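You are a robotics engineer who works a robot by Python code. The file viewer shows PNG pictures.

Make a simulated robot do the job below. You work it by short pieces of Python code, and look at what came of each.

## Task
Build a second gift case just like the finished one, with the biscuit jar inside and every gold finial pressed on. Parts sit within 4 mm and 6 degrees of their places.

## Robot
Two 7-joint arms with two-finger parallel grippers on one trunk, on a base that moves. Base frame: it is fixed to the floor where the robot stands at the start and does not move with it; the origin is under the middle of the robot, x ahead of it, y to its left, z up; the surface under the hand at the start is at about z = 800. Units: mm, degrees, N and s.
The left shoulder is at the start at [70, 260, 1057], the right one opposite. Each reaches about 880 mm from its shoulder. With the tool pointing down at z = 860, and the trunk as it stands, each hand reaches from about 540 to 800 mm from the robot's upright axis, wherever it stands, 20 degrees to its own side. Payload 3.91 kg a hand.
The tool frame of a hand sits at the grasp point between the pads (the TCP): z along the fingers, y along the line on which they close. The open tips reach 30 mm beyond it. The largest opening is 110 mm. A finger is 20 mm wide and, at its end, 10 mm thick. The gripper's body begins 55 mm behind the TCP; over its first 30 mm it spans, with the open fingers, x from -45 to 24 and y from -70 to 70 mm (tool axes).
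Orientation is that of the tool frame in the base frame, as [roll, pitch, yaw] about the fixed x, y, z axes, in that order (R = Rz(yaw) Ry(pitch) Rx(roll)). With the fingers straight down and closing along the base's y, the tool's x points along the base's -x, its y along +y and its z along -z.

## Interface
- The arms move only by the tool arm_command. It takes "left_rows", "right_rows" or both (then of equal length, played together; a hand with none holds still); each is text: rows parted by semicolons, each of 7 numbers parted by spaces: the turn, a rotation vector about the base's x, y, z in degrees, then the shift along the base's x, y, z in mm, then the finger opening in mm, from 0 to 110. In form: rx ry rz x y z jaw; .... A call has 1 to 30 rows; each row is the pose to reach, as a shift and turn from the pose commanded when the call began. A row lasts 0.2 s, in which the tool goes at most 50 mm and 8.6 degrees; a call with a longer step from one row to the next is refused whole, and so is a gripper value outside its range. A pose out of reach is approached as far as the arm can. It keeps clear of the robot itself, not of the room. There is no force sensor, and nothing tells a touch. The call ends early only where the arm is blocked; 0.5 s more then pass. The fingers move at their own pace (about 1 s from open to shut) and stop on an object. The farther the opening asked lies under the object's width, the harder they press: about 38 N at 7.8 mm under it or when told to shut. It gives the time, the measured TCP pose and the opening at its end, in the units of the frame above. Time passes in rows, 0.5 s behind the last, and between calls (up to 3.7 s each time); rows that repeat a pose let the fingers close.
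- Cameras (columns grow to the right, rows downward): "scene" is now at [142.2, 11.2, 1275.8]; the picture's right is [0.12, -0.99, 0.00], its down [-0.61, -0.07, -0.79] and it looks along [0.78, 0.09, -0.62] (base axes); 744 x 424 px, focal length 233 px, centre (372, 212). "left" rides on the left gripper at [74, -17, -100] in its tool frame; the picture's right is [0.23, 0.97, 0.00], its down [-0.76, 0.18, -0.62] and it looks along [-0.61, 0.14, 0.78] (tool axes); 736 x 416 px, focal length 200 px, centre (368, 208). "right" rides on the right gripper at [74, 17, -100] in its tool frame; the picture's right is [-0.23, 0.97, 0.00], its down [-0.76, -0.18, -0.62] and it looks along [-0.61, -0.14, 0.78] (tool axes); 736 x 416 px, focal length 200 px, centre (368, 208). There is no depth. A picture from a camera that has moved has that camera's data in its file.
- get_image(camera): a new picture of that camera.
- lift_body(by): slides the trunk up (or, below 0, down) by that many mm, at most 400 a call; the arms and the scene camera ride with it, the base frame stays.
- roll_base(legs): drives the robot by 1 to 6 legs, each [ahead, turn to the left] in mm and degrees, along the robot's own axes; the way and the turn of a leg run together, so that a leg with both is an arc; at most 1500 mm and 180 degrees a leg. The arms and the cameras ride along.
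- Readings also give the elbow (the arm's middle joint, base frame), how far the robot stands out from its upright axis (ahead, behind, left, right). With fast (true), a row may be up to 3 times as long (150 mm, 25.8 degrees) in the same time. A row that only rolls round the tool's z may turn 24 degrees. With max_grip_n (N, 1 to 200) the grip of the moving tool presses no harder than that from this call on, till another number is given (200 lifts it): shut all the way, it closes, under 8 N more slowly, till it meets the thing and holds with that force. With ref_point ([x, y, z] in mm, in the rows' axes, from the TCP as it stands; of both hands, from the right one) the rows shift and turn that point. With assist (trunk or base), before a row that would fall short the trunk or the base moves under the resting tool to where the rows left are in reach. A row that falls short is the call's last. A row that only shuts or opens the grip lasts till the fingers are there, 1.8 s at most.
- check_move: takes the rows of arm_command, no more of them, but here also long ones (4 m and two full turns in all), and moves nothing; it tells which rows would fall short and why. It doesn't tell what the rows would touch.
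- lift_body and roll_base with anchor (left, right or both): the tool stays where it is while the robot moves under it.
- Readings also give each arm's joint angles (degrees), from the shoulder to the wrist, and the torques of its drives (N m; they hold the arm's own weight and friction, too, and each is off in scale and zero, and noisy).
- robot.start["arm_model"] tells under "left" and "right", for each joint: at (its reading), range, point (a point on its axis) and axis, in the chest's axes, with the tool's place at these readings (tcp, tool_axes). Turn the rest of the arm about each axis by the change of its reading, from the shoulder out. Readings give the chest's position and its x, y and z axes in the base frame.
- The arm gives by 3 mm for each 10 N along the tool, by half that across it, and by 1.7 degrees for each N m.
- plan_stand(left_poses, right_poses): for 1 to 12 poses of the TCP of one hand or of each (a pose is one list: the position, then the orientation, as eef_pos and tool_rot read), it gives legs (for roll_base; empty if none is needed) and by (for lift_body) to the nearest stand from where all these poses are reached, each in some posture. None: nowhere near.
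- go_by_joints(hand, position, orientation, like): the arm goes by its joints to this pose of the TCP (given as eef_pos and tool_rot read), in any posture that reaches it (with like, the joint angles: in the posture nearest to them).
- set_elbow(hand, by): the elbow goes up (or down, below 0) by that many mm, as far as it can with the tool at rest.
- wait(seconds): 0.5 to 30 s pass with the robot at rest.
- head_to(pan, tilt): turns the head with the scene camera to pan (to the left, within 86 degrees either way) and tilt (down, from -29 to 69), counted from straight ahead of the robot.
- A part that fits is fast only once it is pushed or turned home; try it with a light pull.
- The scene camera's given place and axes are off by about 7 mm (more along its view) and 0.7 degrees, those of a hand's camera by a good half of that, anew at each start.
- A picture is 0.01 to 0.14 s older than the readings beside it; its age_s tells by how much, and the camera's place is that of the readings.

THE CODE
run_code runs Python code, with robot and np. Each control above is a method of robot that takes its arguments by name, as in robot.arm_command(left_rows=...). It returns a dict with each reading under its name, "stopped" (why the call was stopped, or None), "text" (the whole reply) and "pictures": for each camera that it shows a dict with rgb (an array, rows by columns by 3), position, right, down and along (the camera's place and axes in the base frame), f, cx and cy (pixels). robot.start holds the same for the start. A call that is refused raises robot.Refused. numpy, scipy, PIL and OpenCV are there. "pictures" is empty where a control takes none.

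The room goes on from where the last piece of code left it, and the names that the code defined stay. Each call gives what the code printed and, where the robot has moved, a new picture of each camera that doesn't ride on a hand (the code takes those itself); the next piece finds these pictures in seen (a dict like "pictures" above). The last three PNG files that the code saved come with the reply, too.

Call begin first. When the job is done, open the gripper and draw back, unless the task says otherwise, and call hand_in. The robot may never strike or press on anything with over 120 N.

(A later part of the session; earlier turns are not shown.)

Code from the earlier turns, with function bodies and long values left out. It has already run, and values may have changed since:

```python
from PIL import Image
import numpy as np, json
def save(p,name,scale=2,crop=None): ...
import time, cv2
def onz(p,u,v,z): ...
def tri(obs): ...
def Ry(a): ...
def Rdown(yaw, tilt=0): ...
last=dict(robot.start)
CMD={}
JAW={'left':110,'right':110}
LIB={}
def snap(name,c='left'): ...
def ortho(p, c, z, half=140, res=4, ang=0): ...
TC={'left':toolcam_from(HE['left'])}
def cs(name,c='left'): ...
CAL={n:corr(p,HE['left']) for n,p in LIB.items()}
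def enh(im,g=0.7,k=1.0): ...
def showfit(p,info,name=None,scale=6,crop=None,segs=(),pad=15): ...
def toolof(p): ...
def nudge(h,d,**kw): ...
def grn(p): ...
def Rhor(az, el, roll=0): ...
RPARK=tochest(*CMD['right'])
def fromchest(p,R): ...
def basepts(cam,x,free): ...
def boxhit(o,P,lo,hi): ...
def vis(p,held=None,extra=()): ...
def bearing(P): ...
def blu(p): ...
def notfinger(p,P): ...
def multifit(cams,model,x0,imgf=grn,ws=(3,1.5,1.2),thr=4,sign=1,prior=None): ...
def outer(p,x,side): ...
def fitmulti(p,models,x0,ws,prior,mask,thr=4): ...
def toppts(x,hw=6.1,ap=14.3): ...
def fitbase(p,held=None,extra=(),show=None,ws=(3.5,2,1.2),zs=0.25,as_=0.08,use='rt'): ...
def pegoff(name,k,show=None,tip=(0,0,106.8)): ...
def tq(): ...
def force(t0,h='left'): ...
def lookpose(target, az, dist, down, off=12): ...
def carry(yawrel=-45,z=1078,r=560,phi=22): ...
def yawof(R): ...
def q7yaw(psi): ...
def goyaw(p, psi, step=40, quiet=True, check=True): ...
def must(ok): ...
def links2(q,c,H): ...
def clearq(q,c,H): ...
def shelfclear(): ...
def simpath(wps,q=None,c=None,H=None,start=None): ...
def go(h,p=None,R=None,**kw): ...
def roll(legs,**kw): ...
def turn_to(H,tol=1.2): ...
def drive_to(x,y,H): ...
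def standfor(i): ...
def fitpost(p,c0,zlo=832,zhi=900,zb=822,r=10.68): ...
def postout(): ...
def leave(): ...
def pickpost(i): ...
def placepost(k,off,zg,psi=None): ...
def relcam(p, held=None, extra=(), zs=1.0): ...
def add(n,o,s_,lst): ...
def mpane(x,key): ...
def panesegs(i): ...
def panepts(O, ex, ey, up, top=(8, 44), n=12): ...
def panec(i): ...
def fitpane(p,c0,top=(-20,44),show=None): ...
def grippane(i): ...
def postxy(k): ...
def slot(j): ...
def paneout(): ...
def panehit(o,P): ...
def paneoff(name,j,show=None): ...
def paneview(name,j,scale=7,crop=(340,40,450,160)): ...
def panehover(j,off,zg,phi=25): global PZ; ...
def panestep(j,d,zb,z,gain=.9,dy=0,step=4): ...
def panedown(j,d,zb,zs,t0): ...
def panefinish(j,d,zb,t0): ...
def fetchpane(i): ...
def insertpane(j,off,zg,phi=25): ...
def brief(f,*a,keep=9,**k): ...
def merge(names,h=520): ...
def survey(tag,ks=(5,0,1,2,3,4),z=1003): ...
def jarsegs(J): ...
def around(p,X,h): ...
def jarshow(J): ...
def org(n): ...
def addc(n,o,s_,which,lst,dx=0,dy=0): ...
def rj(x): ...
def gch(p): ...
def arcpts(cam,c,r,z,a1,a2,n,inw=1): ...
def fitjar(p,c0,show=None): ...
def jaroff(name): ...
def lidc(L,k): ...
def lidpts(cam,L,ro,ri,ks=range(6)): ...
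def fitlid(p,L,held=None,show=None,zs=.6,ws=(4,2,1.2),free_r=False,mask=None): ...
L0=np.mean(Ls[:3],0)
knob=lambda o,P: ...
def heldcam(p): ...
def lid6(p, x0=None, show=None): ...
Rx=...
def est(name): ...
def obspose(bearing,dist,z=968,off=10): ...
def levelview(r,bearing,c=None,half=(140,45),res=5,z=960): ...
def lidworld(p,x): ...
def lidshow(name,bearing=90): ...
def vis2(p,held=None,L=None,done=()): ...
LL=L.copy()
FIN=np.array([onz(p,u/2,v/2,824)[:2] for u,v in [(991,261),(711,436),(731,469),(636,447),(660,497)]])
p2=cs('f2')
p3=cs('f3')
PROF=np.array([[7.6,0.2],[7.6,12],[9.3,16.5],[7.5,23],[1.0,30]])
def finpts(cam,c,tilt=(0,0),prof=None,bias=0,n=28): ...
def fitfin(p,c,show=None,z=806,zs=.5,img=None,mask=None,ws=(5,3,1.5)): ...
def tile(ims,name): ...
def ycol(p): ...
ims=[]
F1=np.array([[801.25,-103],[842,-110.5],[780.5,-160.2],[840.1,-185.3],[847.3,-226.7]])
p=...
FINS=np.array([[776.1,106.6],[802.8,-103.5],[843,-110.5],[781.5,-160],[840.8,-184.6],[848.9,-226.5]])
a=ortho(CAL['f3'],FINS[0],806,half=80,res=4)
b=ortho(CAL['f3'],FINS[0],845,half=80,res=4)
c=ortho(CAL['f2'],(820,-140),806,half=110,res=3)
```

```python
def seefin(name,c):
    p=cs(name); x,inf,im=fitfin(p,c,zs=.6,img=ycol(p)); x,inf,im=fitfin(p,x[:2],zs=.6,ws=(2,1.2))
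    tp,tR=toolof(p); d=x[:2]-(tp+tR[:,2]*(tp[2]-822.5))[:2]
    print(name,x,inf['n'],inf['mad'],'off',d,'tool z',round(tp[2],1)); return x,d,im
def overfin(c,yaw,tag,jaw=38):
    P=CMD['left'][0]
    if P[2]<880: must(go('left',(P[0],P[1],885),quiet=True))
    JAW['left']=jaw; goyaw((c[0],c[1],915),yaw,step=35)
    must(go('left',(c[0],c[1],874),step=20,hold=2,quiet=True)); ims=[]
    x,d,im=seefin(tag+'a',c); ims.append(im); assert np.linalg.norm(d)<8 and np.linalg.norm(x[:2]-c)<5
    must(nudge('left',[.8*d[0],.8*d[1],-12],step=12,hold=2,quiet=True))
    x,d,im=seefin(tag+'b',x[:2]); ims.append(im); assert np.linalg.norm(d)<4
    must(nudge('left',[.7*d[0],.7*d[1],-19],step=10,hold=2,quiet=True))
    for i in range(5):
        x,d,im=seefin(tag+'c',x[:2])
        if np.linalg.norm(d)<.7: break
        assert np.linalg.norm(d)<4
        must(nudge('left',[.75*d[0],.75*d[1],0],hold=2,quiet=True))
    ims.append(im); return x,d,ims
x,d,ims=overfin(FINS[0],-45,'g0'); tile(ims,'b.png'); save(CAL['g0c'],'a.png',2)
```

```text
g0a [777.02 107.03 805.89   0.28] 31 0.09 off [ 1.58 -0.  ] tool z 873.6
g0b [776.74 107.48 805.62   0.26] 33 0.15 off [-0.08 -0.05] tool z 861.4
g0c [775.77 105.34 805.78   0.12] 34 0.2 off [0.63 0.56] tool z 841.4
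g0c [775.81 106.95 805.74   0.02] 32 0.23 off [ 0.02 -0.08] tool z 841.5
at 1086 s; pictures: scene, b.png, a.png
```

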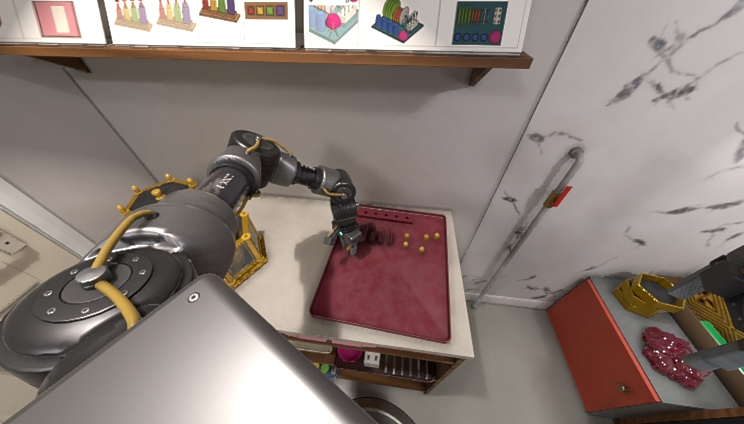

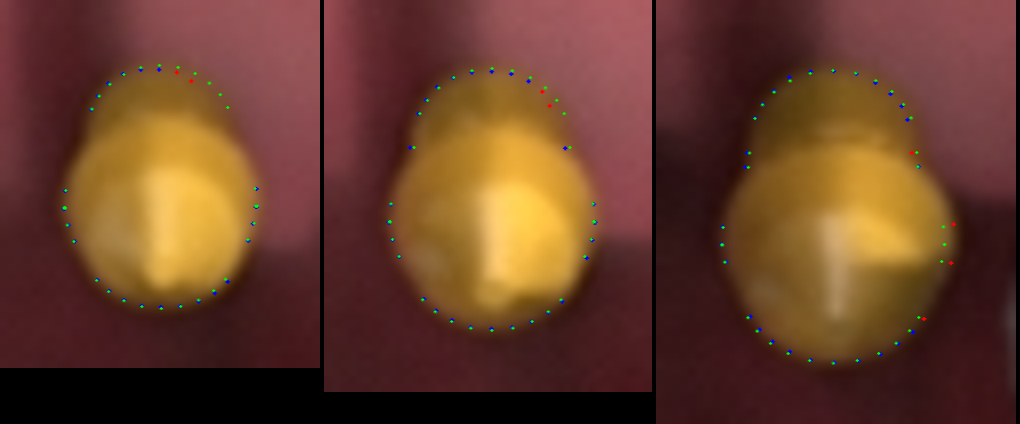

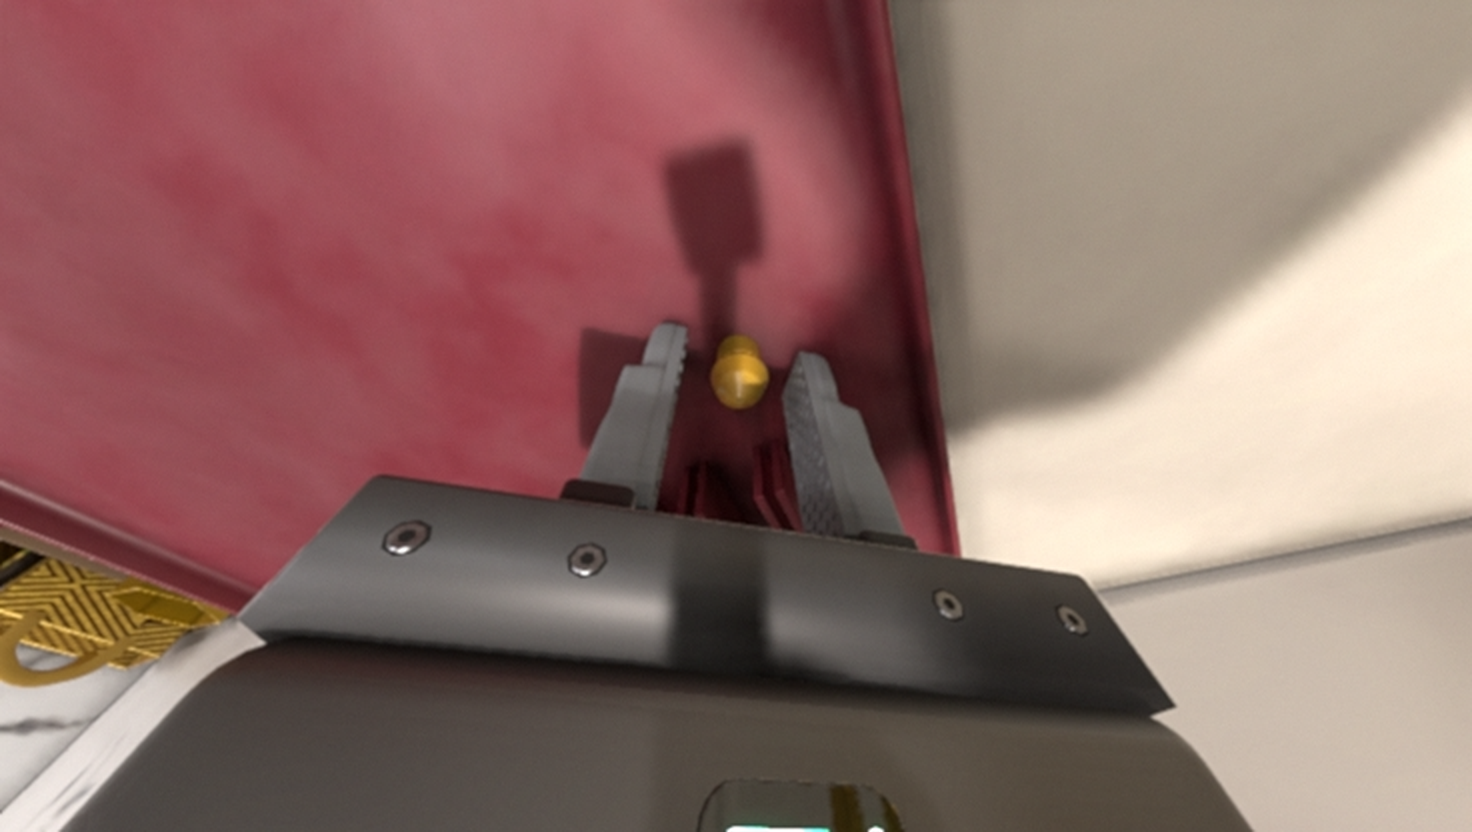

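```python
def heldfin(p,x0=(0,0,-35.7),img=None):
    q=heldcam(p); q['gap']=last['left_finger_gap']; tp,tR=toolof(q); o=TC['left'][0]; g=q['gap']/2
    def mask(P):
        Q=(P-tp)@tR; return ~(boxhit(o,Q,(-11,g-1.2,-60),(11,g+19,31))|boxhit(o,Q,(-11,-g-19,-60),(11,-g+1.2,31)))
    m=lambda x:finpts(q['position'],x[:3],tilt=x[3:5],bias=x[5])
    x,inf=fitmulti(q,[(m,ycol(q) if img is None else img(q),1)],[*x0,0,0,.2],(3,2,1.2),lambda x:[(x[2]-x0[2])*1.,x[3]*.03,x[4]*.15,(x[5]-.2)*.5,x[1]*.3],mask,thr=2.5)
    return x,inf['n'],inf['mad'],showfit(q,inf,None,10,crop=(345,155,395,215))
def closefin(tag):
    must(go('left',jaw=23,hold=1,quiet=True)); must(go('left',jaw=0,hold=2))
    p=cs(tag+'d'); z0=806-toolof(p)[0][2]
    x,n,mad,im1=heldfin(p,(0,0,z0),gch); print('closed',x,n,mad)
    must(nudge('left',[0,0,45],step=12,hold=1,quiet=True))
    p=cs(tag+'e'); x2,n,mad,im2=heldfin(p,(0,0,z0),gch); print('lifted',x2,n,mad,last['left_finger_gap'])
    return x,x2,[im1,im2]
x,x2,ims=closefin('g0'); tile(ims,'b.png'); save(CAL['g0e'],'a.png',2)
```

```text
left pos [775.7, 105.4, 842.8] err [-2.08 -1.58 -0.2 ] [0.14 0.   0.2 ] gap 16.9 q [78.3, 47.1, -117.1, 84.1, -53.8, -4.6, 115.0] stop None
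closed [  0.31  -0.39 -36.82  -1.82   0.02   0.01] 14 0.09
lifted [ -0.15  -0.37 -36.81   0.89  -0.12   0.39] 15 0.06 16.9
at 1089 s; pictures: scene, b.png, a.png
```

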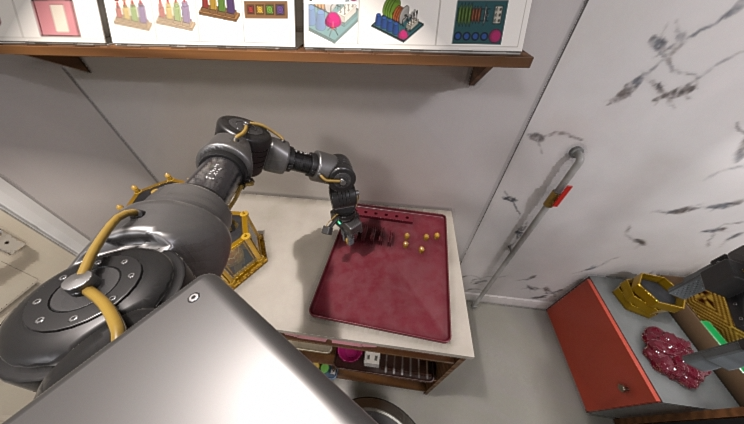

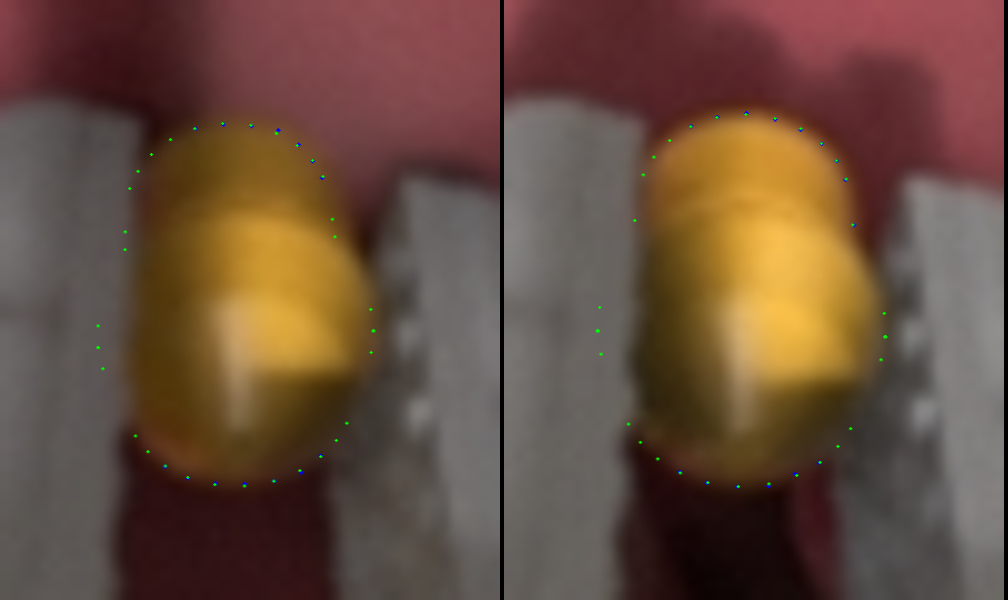

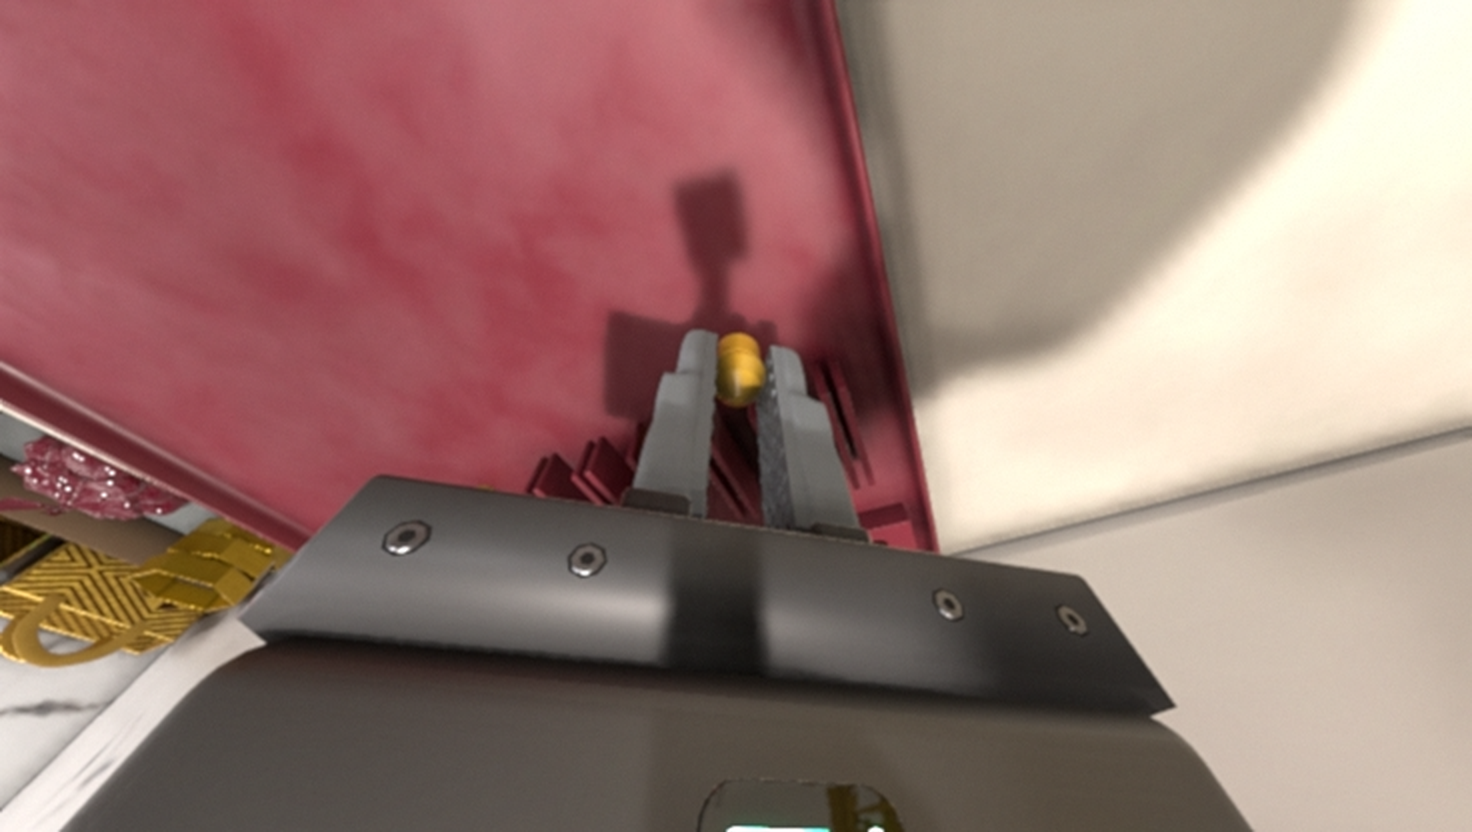

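```python
FH=np.array([0.0,-0.3,-36.3])
def hexpts(cam,L,ap,dep,ro=13.75,rings=True):
    P=[];T=[];I=[]
    for k in range(6):
        a=np.radians(L[2]+30+60*k); e=np.array([np.cos(a),np.sin(a),0]); t=np.array([-e[1],e[0],0]); c=np.array([L[0],L[1],L[4]])
        for s_ in np.arange(-36,37,8):
            q=c+e*ap+t*s_
            if (cam-q)@e<0: q=q-[0,0,dep]
            P.append(q);T.append(t);I.append(e)
        if rings:
            a=np.radians(L[2]+60*k)
            for b in np.radians([168,180,192]):
                e=np.array([np.cos(a+b),np.sin(a+b),0]); q=lidc(L,k)+e*ro
                if (cam-q)@e>0: q=q-[0,0,dep]
                P.append(q);T.append([-e[1],e[0],0]);I.append(-e)
    return np.array(P),np.array(T),np.array(I)
for nm in ('lg1','lg2','lg3'):
    p=CAL[nm]; p['gap']=50 if nm!='lg3' else 26.6
    L,rr,inf=fitlid(p,L0,zs=1)
    mk=vis2(p,L=L)
    x,inf=fitmulti(p,[(lambda x:hexpts(p['position'],L,x[0],x[1]),grn(p),1)],[88,0],(10,5,2,1.2),lambda x:[x[1]*.05],mk); print(nm,x,inf['n'],inf['mad'])
showfit(p,inf,'a.png',3)
leave(); drive_to(160,230,0)
```

```text
lg1 [86.65  0.85] 49 0.29
lg2 [86.51  0.54] 50 0.29
lg3 [86.59  0.93] 55 0.18
stand (array([ 157.3,  233.7, 1320.9]), np.float64(-0.35522928135657533)) shelf 119
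at 1103 s; pictures: scene, a.png
```

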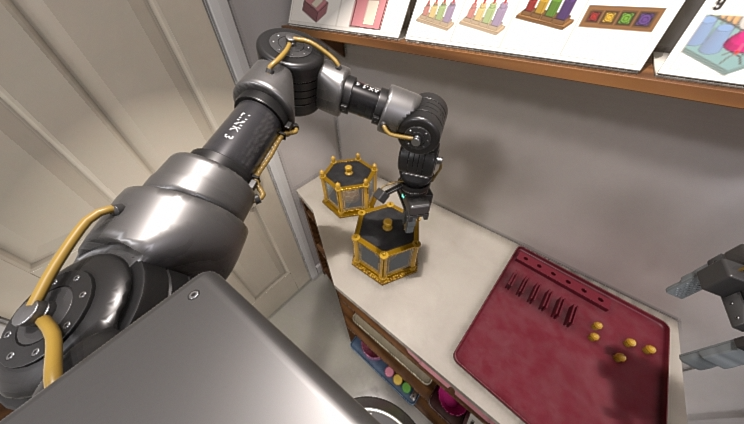

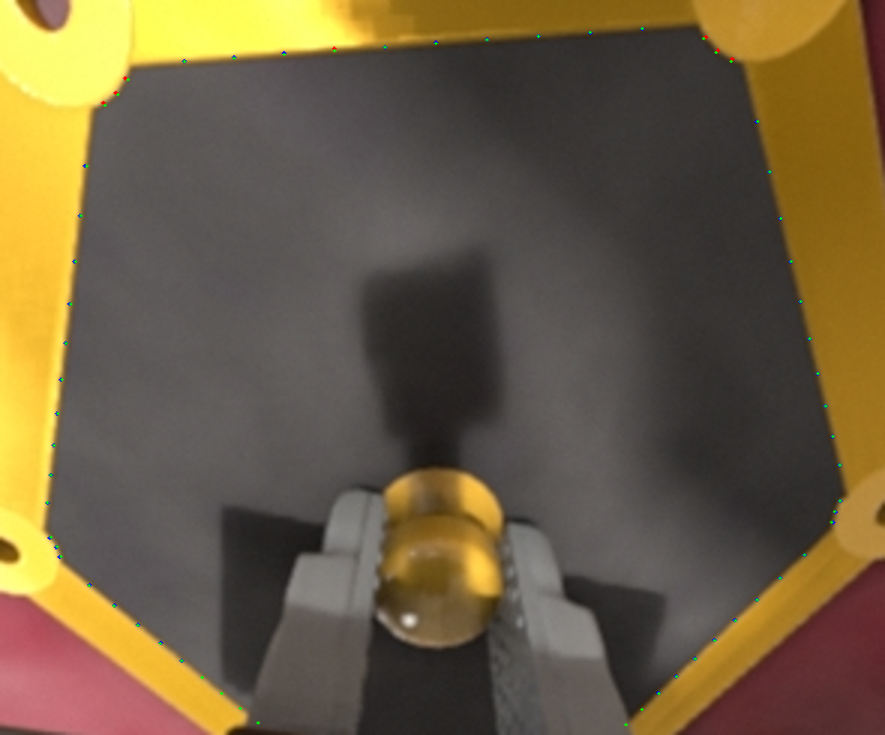

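```python
HELD=((-10,-10,5),(10,10,38)); DONE=[]
def tracklid(p,L=None,show=None,zs=.8,held=HELD):
    L=LL if L is None else L
    m=lambda x:hexpts(p['position'],[x[0],x[1],x[2],109.9,x[3]],86.6,.7)
    x,inf=fitmulti(p,[(m,grn(p),1)],[L[0],L[1],L[2],L[4]],(7,4,2,1.2),lambda x:[(x[3]-L[4])*.15/zs,(x[2]-L[2])*.2],vis2(p,held,L,DONE))
    if show: showfit(p,inf,show,3)
    return np.array([x[0],x[1],x[2],109.9,x[3]]),inf
def ringview(p,L,k,z=None,half=22,res=12,ang=None,extra=()):
    c=lidc(L,k); ang=yawof(toolof(p)[1]) if ang is None else ang; z=c[2] if z is None else z
    im=enh(ortho(p,c,z,half,res,ang),.8); n=im.shape[0]
    for r_ in (13.75,3.88): cv2.circle(im,(n*8-8,n*8-8),int(r_*res*16),(0,255,0),1,cv2.LINE_AA,4)
    return im
k=5; YF=LL[2]+60*k-360; c=lidc(LL,k); e=np.array([np.cos(np.radians(YF)),np.sin(np.radians(YF)),0])
goyaw(np.r_[c[:2],1050]+e*25,YF,step=30); must(go('left',np.r_[c[:2],1005]+e*28,step=20,hold=2))
p=cs('h5a'); L,inf=tracklid(p,show='a.png'); print(L,inf['n'],inf['mad'])
tile([ringview(p,L,k),ringview(p,L,k,z=L[4]+10.5)],'b.png'); save(p,'c.png',2)
```

```text
left pos [717.7, 392.0, 1004.7] err [-0.2  0.3 -0.3] [-0.4   0.02  0.16] gap 16.9 q [100.4, 16.2, -121.1, 89.1, -61.6, 10.5, 69.8] stop None
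[724.84 530.18 -33.57 109.9  948.07] 27 0.11
at 1106 s; pictures: scene, a.png, b.png, c.png
```

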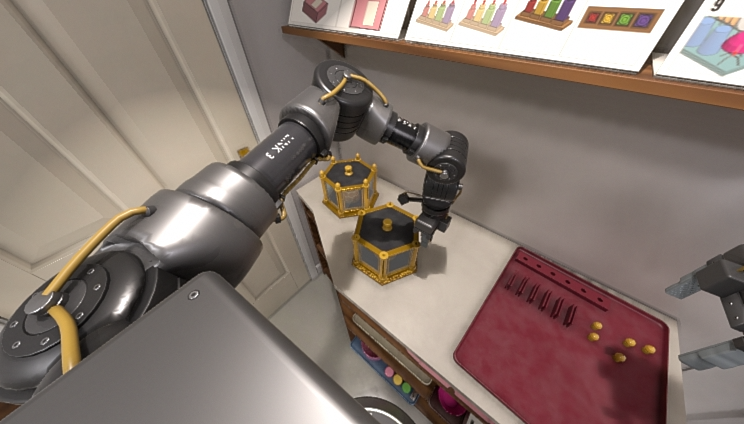

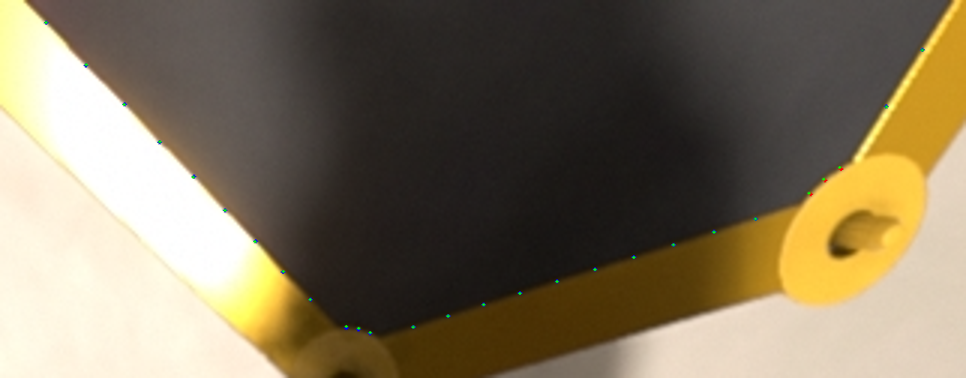

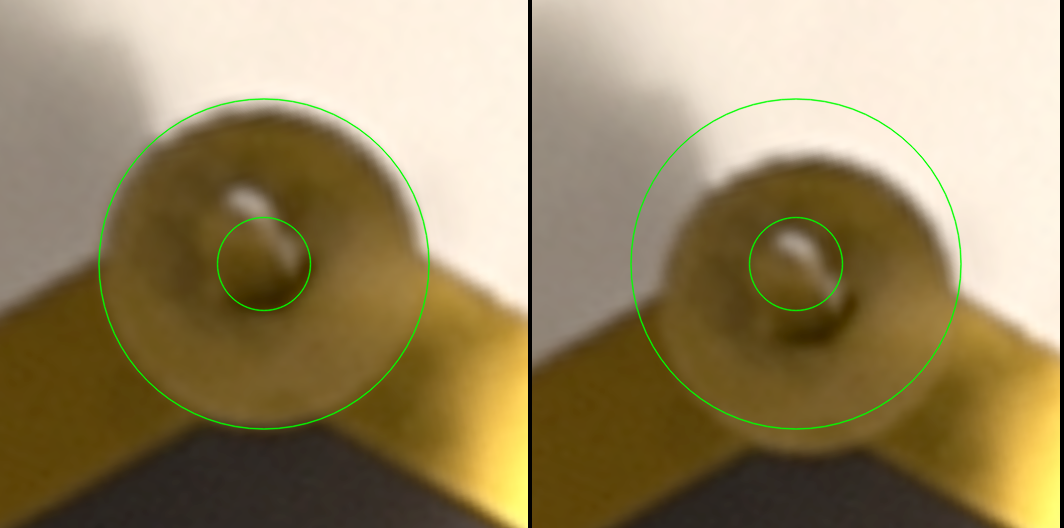

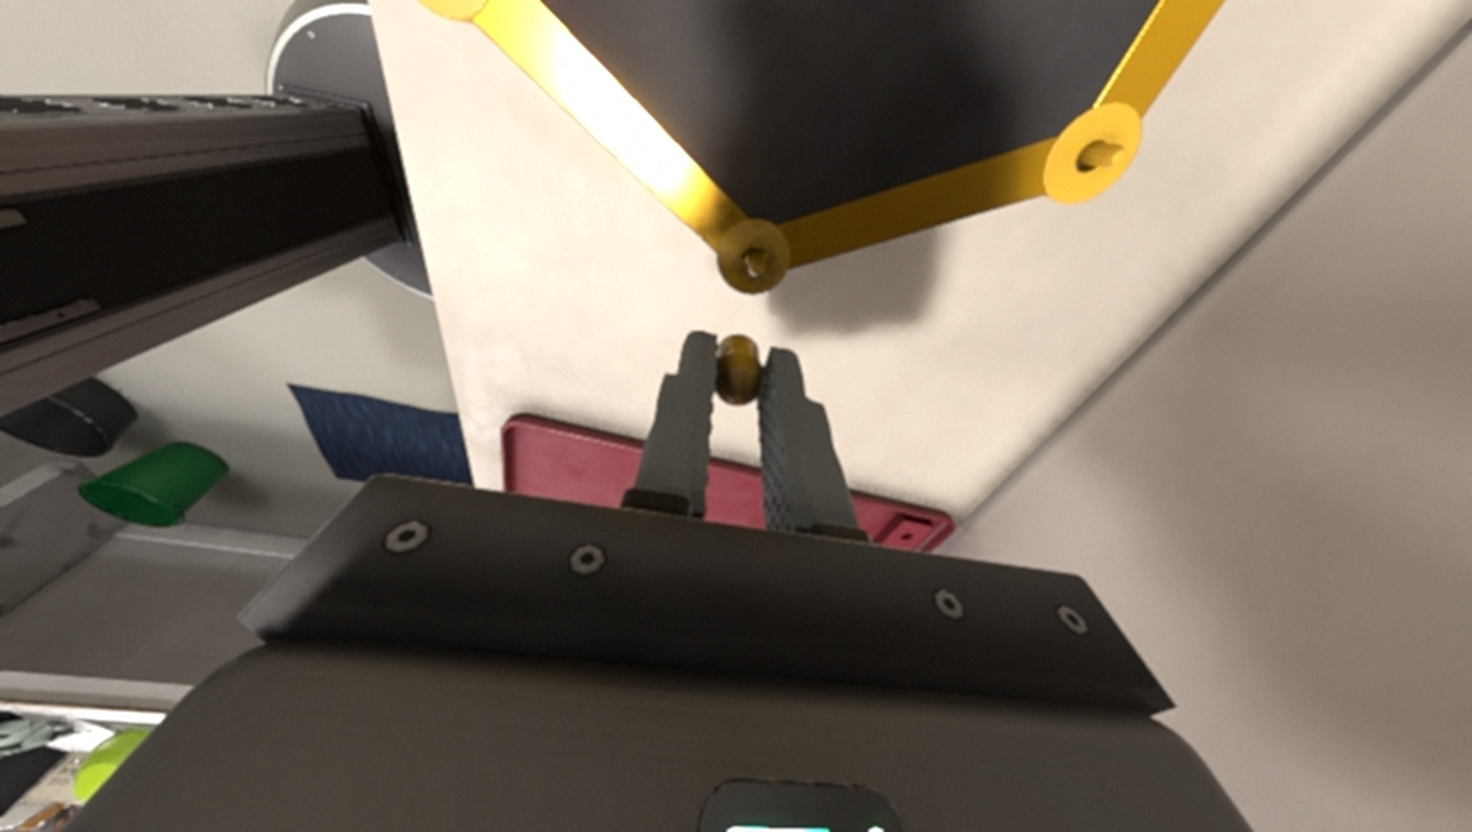

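```python
LL=np.array([724.9,530.1,-33.5,109.9,949.0])
def obs_in(bearing=90,dist=335,z=962,off=14,jaw=0):
    must(go('right',(620,100,1100),Rhor(75,0,90),jaw=jaw,quiet=True))
    P,R=obspose(bearing,dist,z=z,off=off); must(go('right',P-R[:,2]*60+[0,0,20],R,quiet=True)); must(go('right',P,R,step=20,hold=1,quiet=True))
def obs_out():
    P,R=CMD['right']; must(go('right',P-R[:,2]*90+[0,0,40],R,quiet=True))
    must(go('right',(620,100,1100),Rhor(75,0,90),quiet=True)); must(go('right',*fromchest(*RPARK),quiet=True))
def pinxy(L,k,off=(0.5,0)):
    a=np.radians(L[2]+60*k); e=np.array([np.cos(a),np.sin(a)]); return lidc(L,k)[:2]+e*off[0]+np.array([-e[1],e[0]])*off[1]
def finbot(p,FH):
    tp,tR=toolof(p); return tp+tR@Rdown(0).T@FH
def aim(name,k,off,show=None):
    p=cs(name); L,inf=tracklid(p,show=show); b=finbot(p,FH); d=pinxy(L,k,off)-b[:2]
    print(name,L[[0,1,2,4]],inf['n'],inf['mad'],'need',d,'bottom over ring',round(b[2]-L[4],1),'cmd z',round(CMD['left'][0][2],1),'read z',last['left_eef_pos'][2]); return p,L,d
def obsview(name,k,half=(22,30),res=12):
    r=snap(name,'right'); c=lidc(LL,k); b=np.degrees(np.arctan2(*(c[:2]-r['position'][:2])[::-1])); return enh(levelview(r,b,c=c,half=half,res=res,z=968))
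c=pinxy(LL,5); must(nudge('left',[0,0,20],quiet=True)); goyaw(np.r_[c,1025],-5,step=30)
obs_in()
must(go('left',np.r_[c,1002],step=12,hold=2))
p,L,d=aim('h5b',5,(.9,0),'a.png'); v=obsview('o5b',5); tile([ringview(p,L,5),v],'b.png'); save(LIB['o5b'],'c.png',2)
```

```text
left pos [718.6, 419.3, 1001.5] err [ 0.44 -0.61 -0.5 ] [-0.02 -0.2  -0.2 ] gap 16.9 q [95.2, 21.5, -111.8, 88.4, -70.1, 5.3, 152.0] stop None
h5b [725.03 529.12 -33.43 949.82] 49 0.13 need [ 0.35 -0.34] bottom over ring 15.3 cmd z 1002.0 read z 1001.5
at 1117 s; pictures: scene, a.png, b.png, c.png
```

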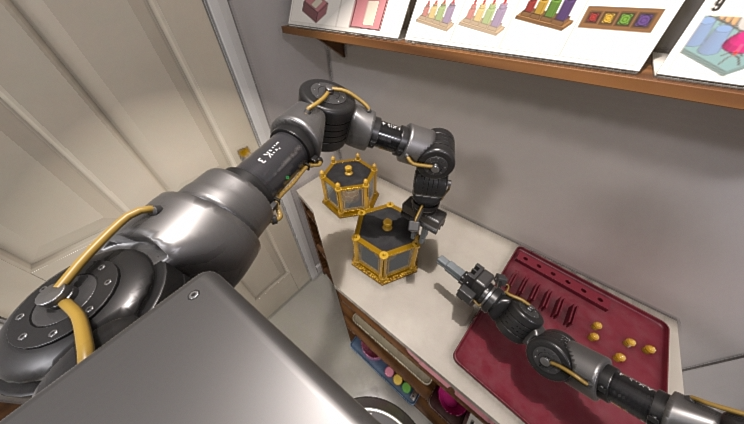

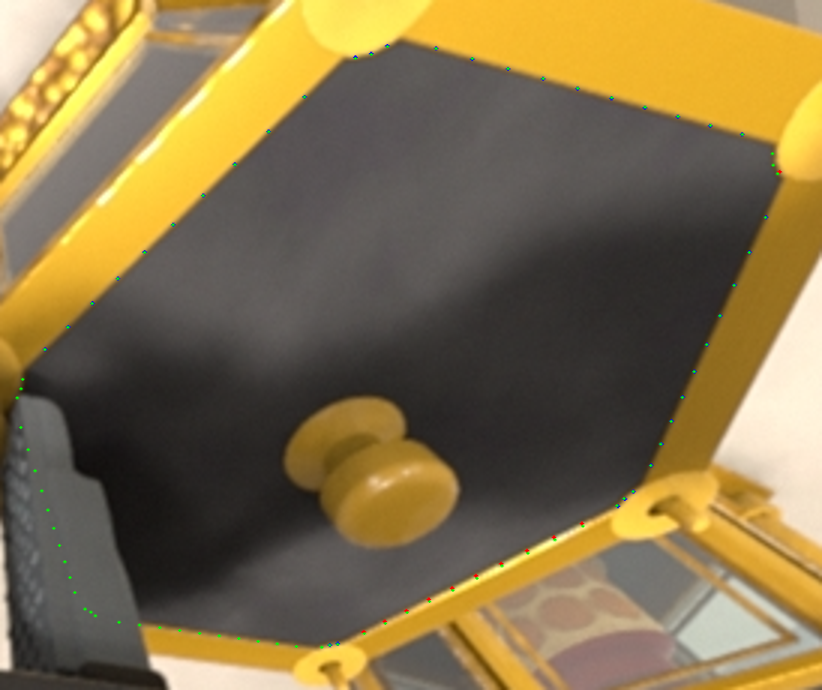

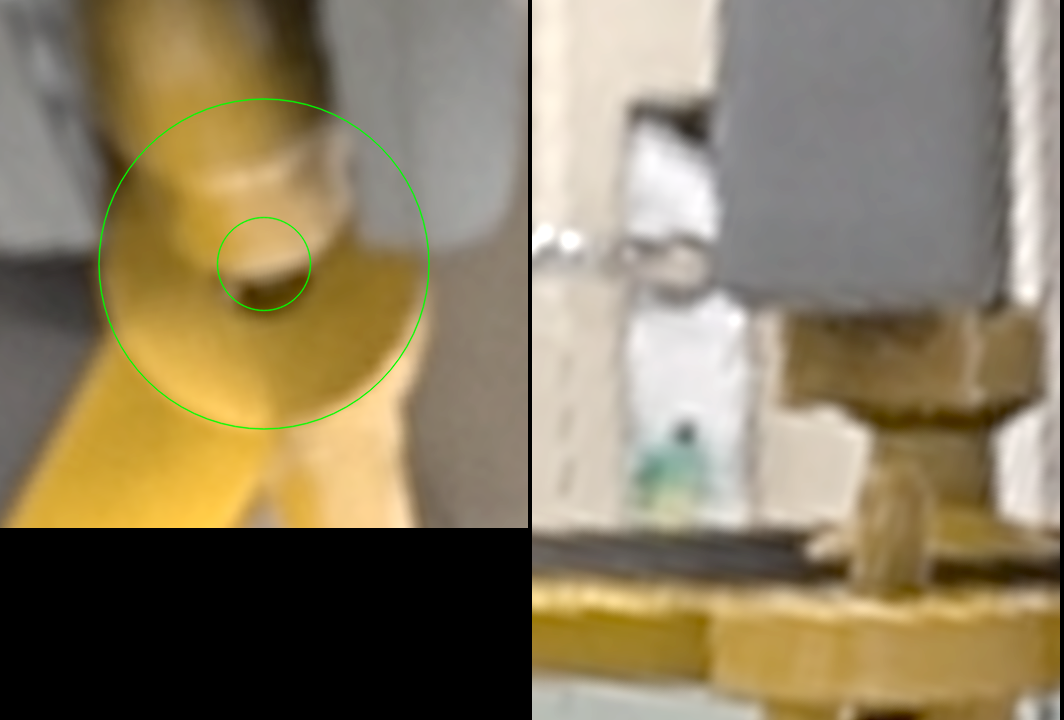

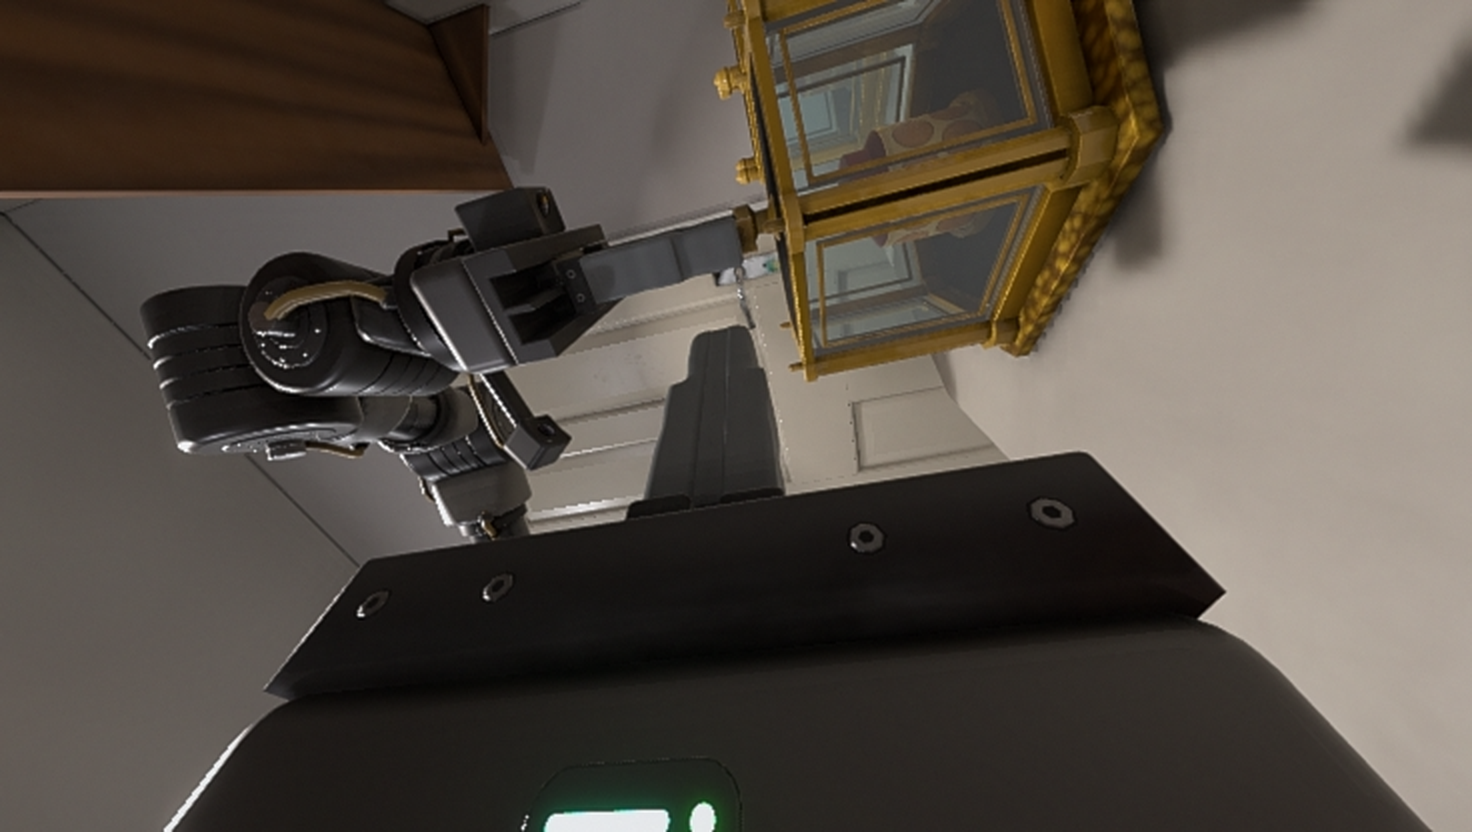

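```python
t0=tq()
must(nudge('left',[.9,-.3,-3],hold=2,quiet=True)); p,L,d=aim('h5c',5,(.9,0)); v1=obsview('o5c',5); print(force(t0))
tile([ringview(p,L,5),v1],'b.png')
```

```text
h5c [725.29 529.08 -33.41 949.47] 48 0.09 need [-0.89  1.01] bottom over ring 12.6 cmd z 999.0 read z 999.5
[-0.86 -0.03  0.65]
at 1118 s; pictures: scene, b.png
```

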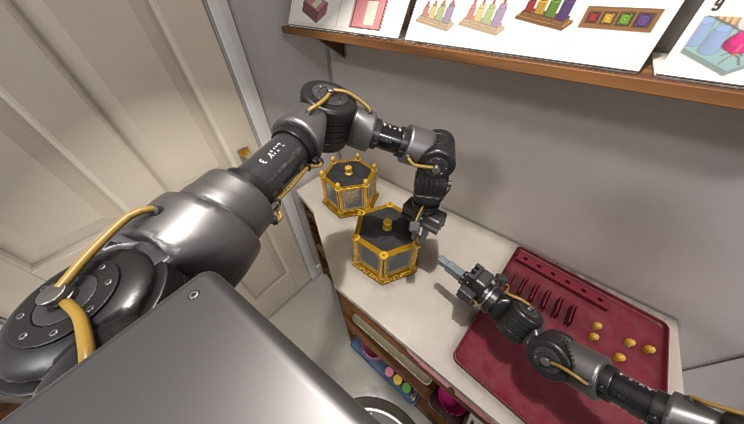

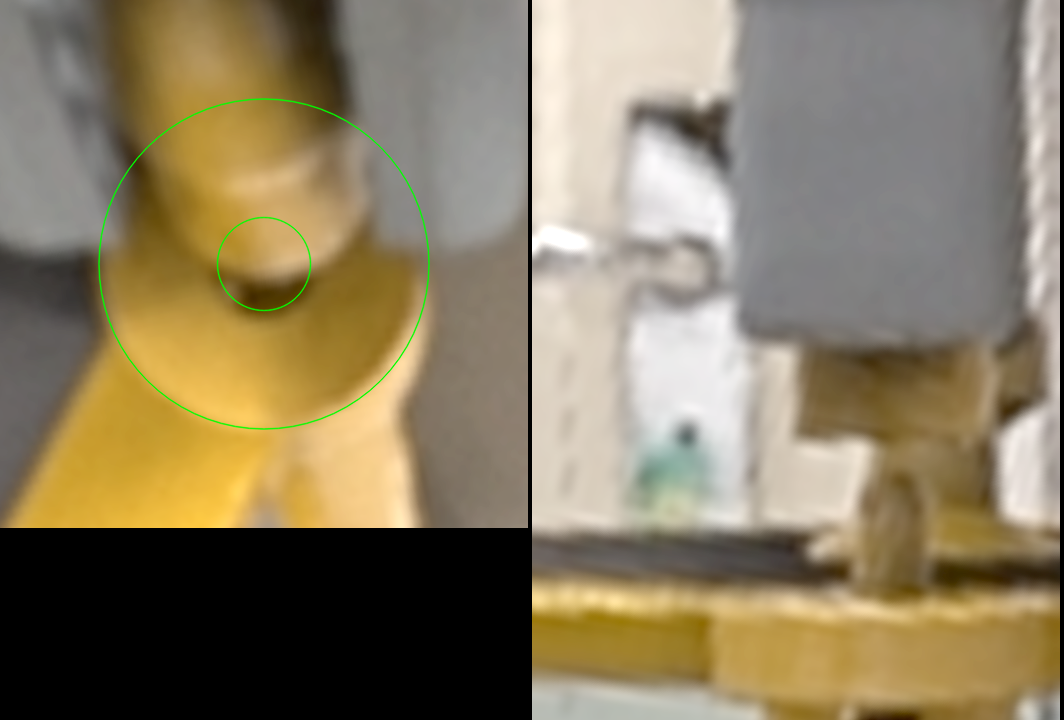

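```python
must(nudge('left',[-.1,.8,-1],hold=1,quiet=True)); p,L,d=aim('h5d',5,(.9,0))
must(nudge('left',[0,0,-5],step=1.7,hold=2,quiet=True)); p,L,d=aim('h5e',5,(.9,0)); v1=obsview('o5e',5); print(force(t0))
x,n,mad,im=heldfin(p,(0,0,-36.3),ycol); print(x,n,mad)
tile([ringview(p,L,5),v1,im],'b.png')
```

```text
h5d [724.93 528.92 -33.46 950.94] 47 0.14 need [-1.16 -0.53] bottom over ring 11.3 cmd z 998.0 read z 997.6
h5e [725.66 531.   -33.39 949.68] 46 0.1 need [-1.1  -0.32] bottom over ring 8.0 cmd z 993.0 read z 995.6
[-0.43  0.34 -0.22]
[ -1.97  -1.69 -36.31  -0.54   0.02  -0.06] 13 0.28
at 1120 s; pictures: scene, b.png
```

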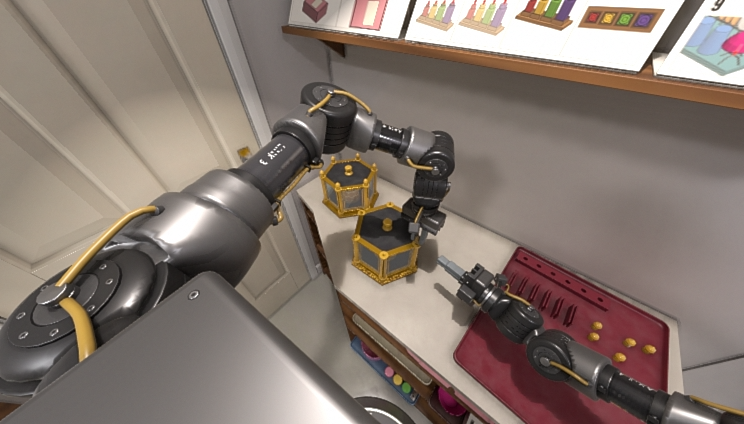

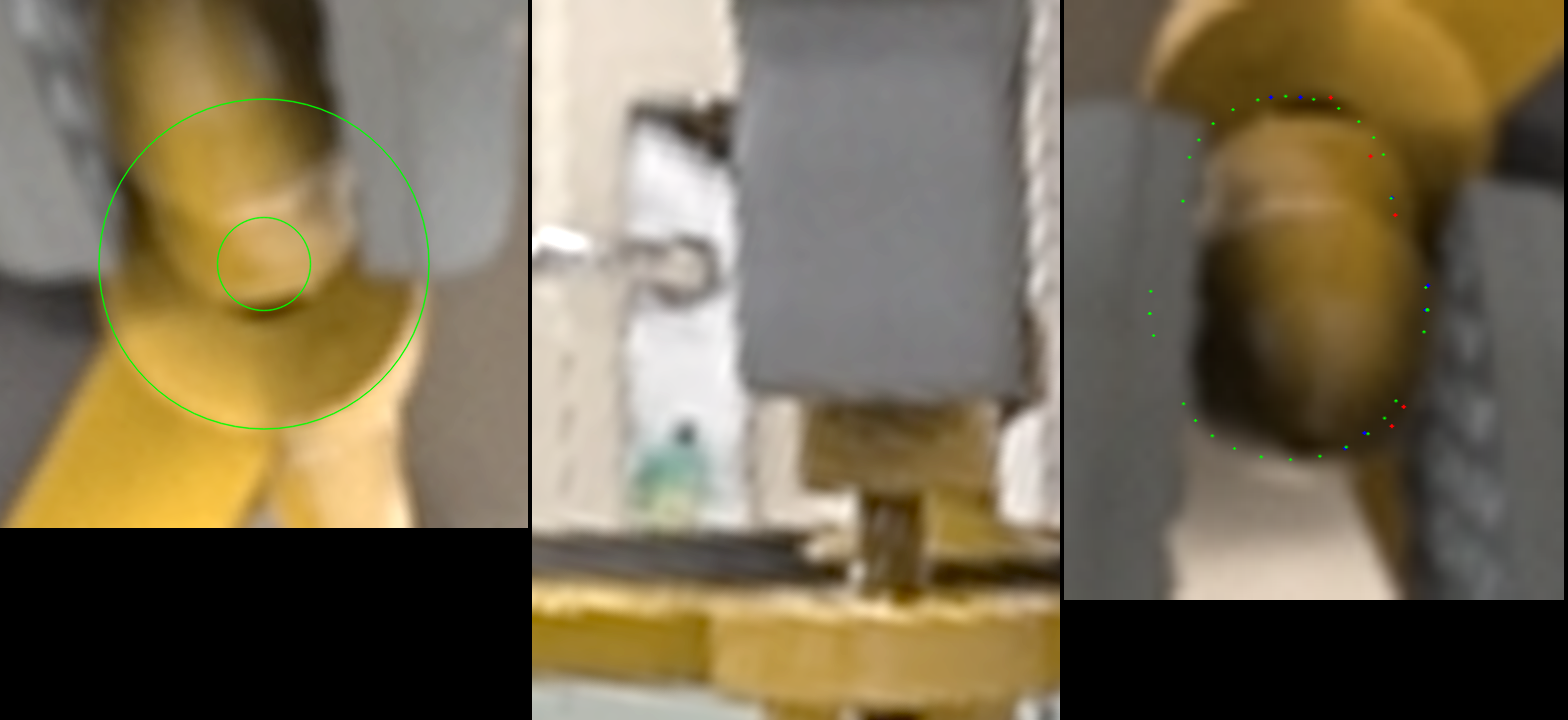

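```python
vs=[]
for dz in (-3,-3,-3):
    must(nudge('left',[-.1,0,dz],step=1.5,hold=2,quiet=True)); p,L,d=aim('h5f',5,(.9,0)); vs.append(obsview('o5f',5,res=10)); F=force(t0); print(F)
    if F[2]<-14: break
tile(vs,'b.png')
```

```text
h5f [725.15 528.64 -33.44 949.89] 46 0.11 need [-0.8  -1.62] bottom over ring 5.0 cmd z 990.0 read z 991.0
[-0.65  0.11  0.49]
h5f [725.03 530.04 -33.44 949.64] 45 0.1 need [-0.76 -2.4 ] bottom over ring 2.3 cmd z 987.0 read z 988.1
[-0.93  0.82 -0.2 ]
h5f [724.54 530.69 -33.47 949.86] 45 0.08 need [-0.51 -1.18] bottom over ring 0.4 cmd z 984.0 read z 985.8
[-0.98  0.04 -4.42]
at 1123 s; pictures: scene, b.png
```

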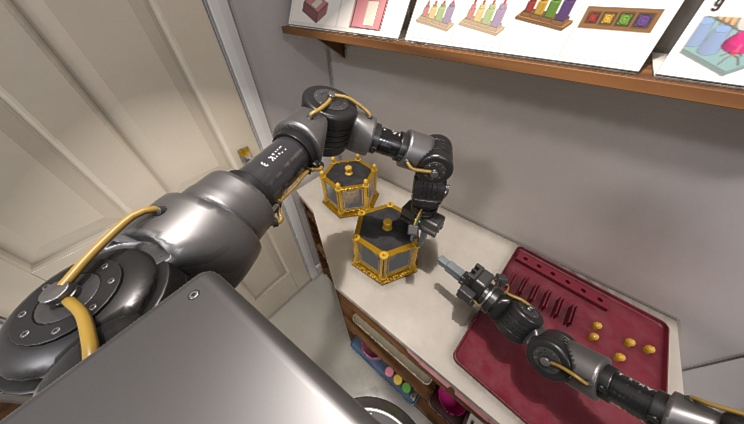

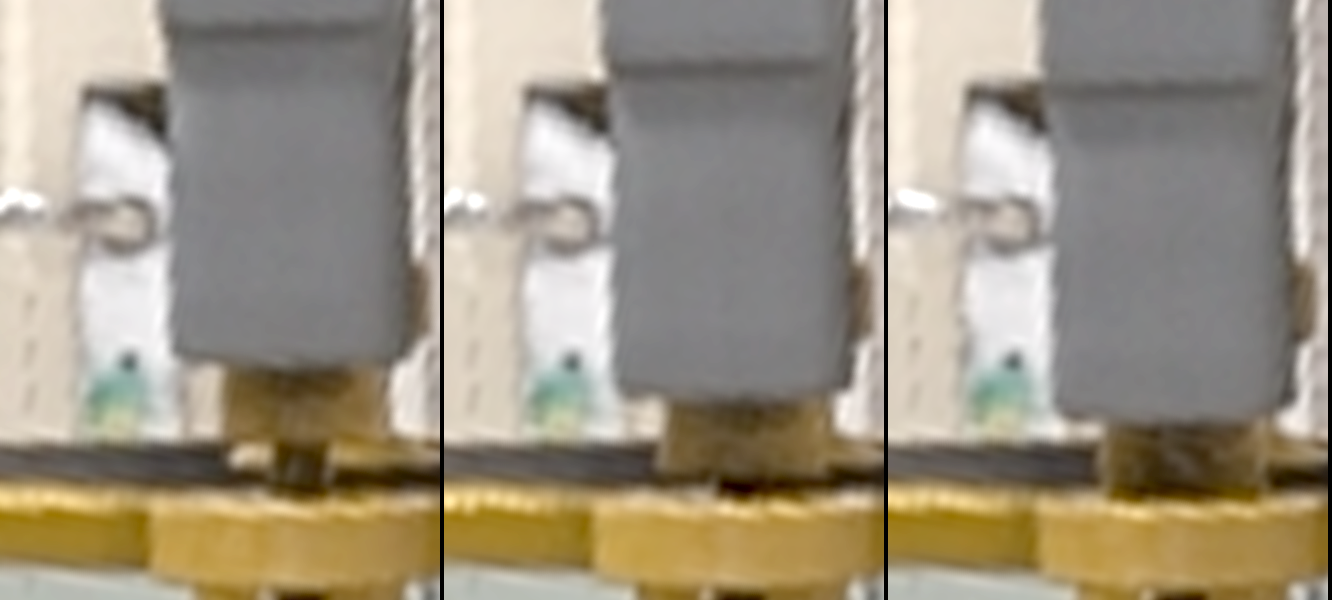

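```python
vs=[]
for dz in (-2.5,-2.5,-2.5):
    must(nudge('left',[0,-.3,dz],step=1.5,hold=2,quiet=True)); p,L,d=aim('h5g',5,(.9,0)); vs.append(obsview('o5g',5,res=10)); F=force(t0); print(F)
    if F[2]<-18: break
tile(vs,'b.png')
```

```text
h5g [724.57 530.75 -33.43 949.78] 45 0.09 need [-0.64 -0.88] bottom over ring 0.5 cmd z 981.5 read z 985.8
[-0.79 -0.75 -6.31]
h5g [724.71 529.43 -33.27 949.47] 46 0.08 need [-0.44 -0.32] bottom over ring -0.0 cmd z 979.0 read z 985.9
[ -0.76  -1.35 -11.76]
h5g [724.67 529.22 -33.25 949.47] 46 0.09 need [-0.8   0.13] bottom over ring -0.1 cmd z 976.5 read z 985.8
[ -0.51  -1.38 -18.14]
at 1126 s; pictures: scene, b.png
```

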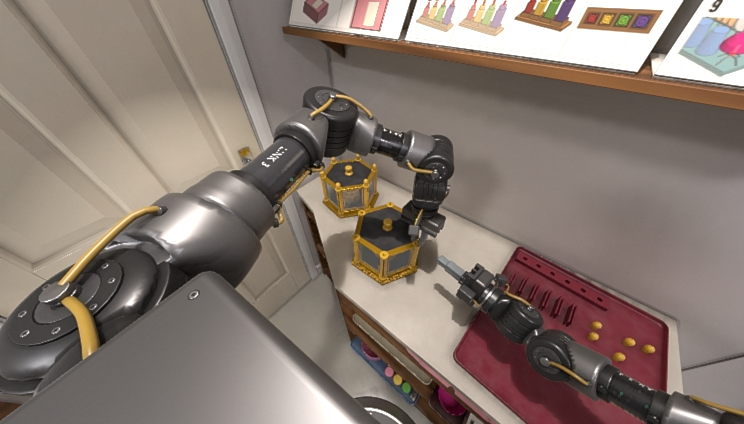

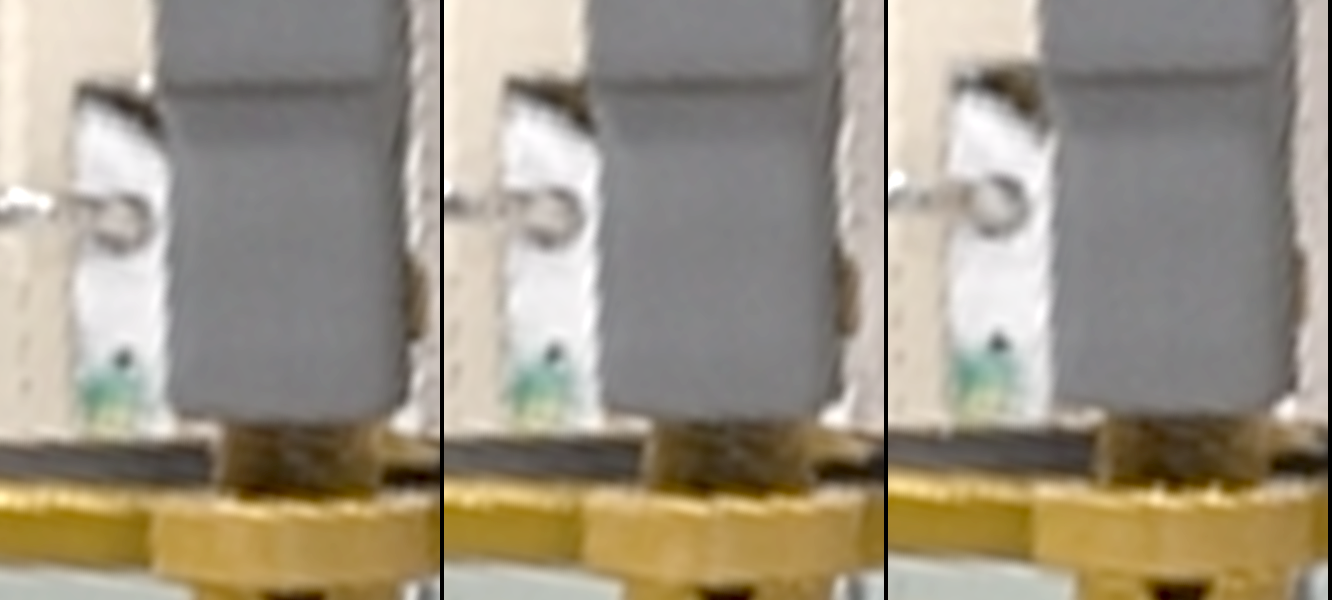

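```python
vs=[]
def obsview(name,k,half=(22,30),res=12,z=968):
    r=snap(name,'right'); c=lidc(LL,k); b=np.degrees(np.arctan2(*(c[:2]-r['position'][:2])[::-1])); return enh(levelview(r,b,c=c,half=half,res=res,z=z))
for z in (985.5,987.5,989.5):
    P=CMD['left'][0]; must(go('left',(P[0],P[1],z),step=3,hold=2,quiet=True)); p,L,d=aim('h5h',5,(.9,0)); vs.append(obsview('o5h%d'%z,5,res=10,z=955)); F=force(t0); print(F)
tile(vs,'b.png')
```

```text
h5h [725.05 529.43 -33.6  950.28] 45 0.09 need [-0.93  0.64] bottom over ring 0.7 cmd z 985.5 read z 986.3
[ 0.1  -0.76  0.08]
h5h [724.81 531.61 -33.57 949.39] 45 0.14 need [-1.03  2.17] bottom over ring 3.7 cmd z 987.5 read z 988.4
[-0.61 -0.61  1.4 ]
h5h [725.08 533.87 -33.64 947.92] 46 0.2 need [-1.25  3.21] bottom over ring 5.9 cmd z 989.5 read z 991.8
[-0.34  0.37  0.79]
at 1128 s; pictures: scene, b.png
```

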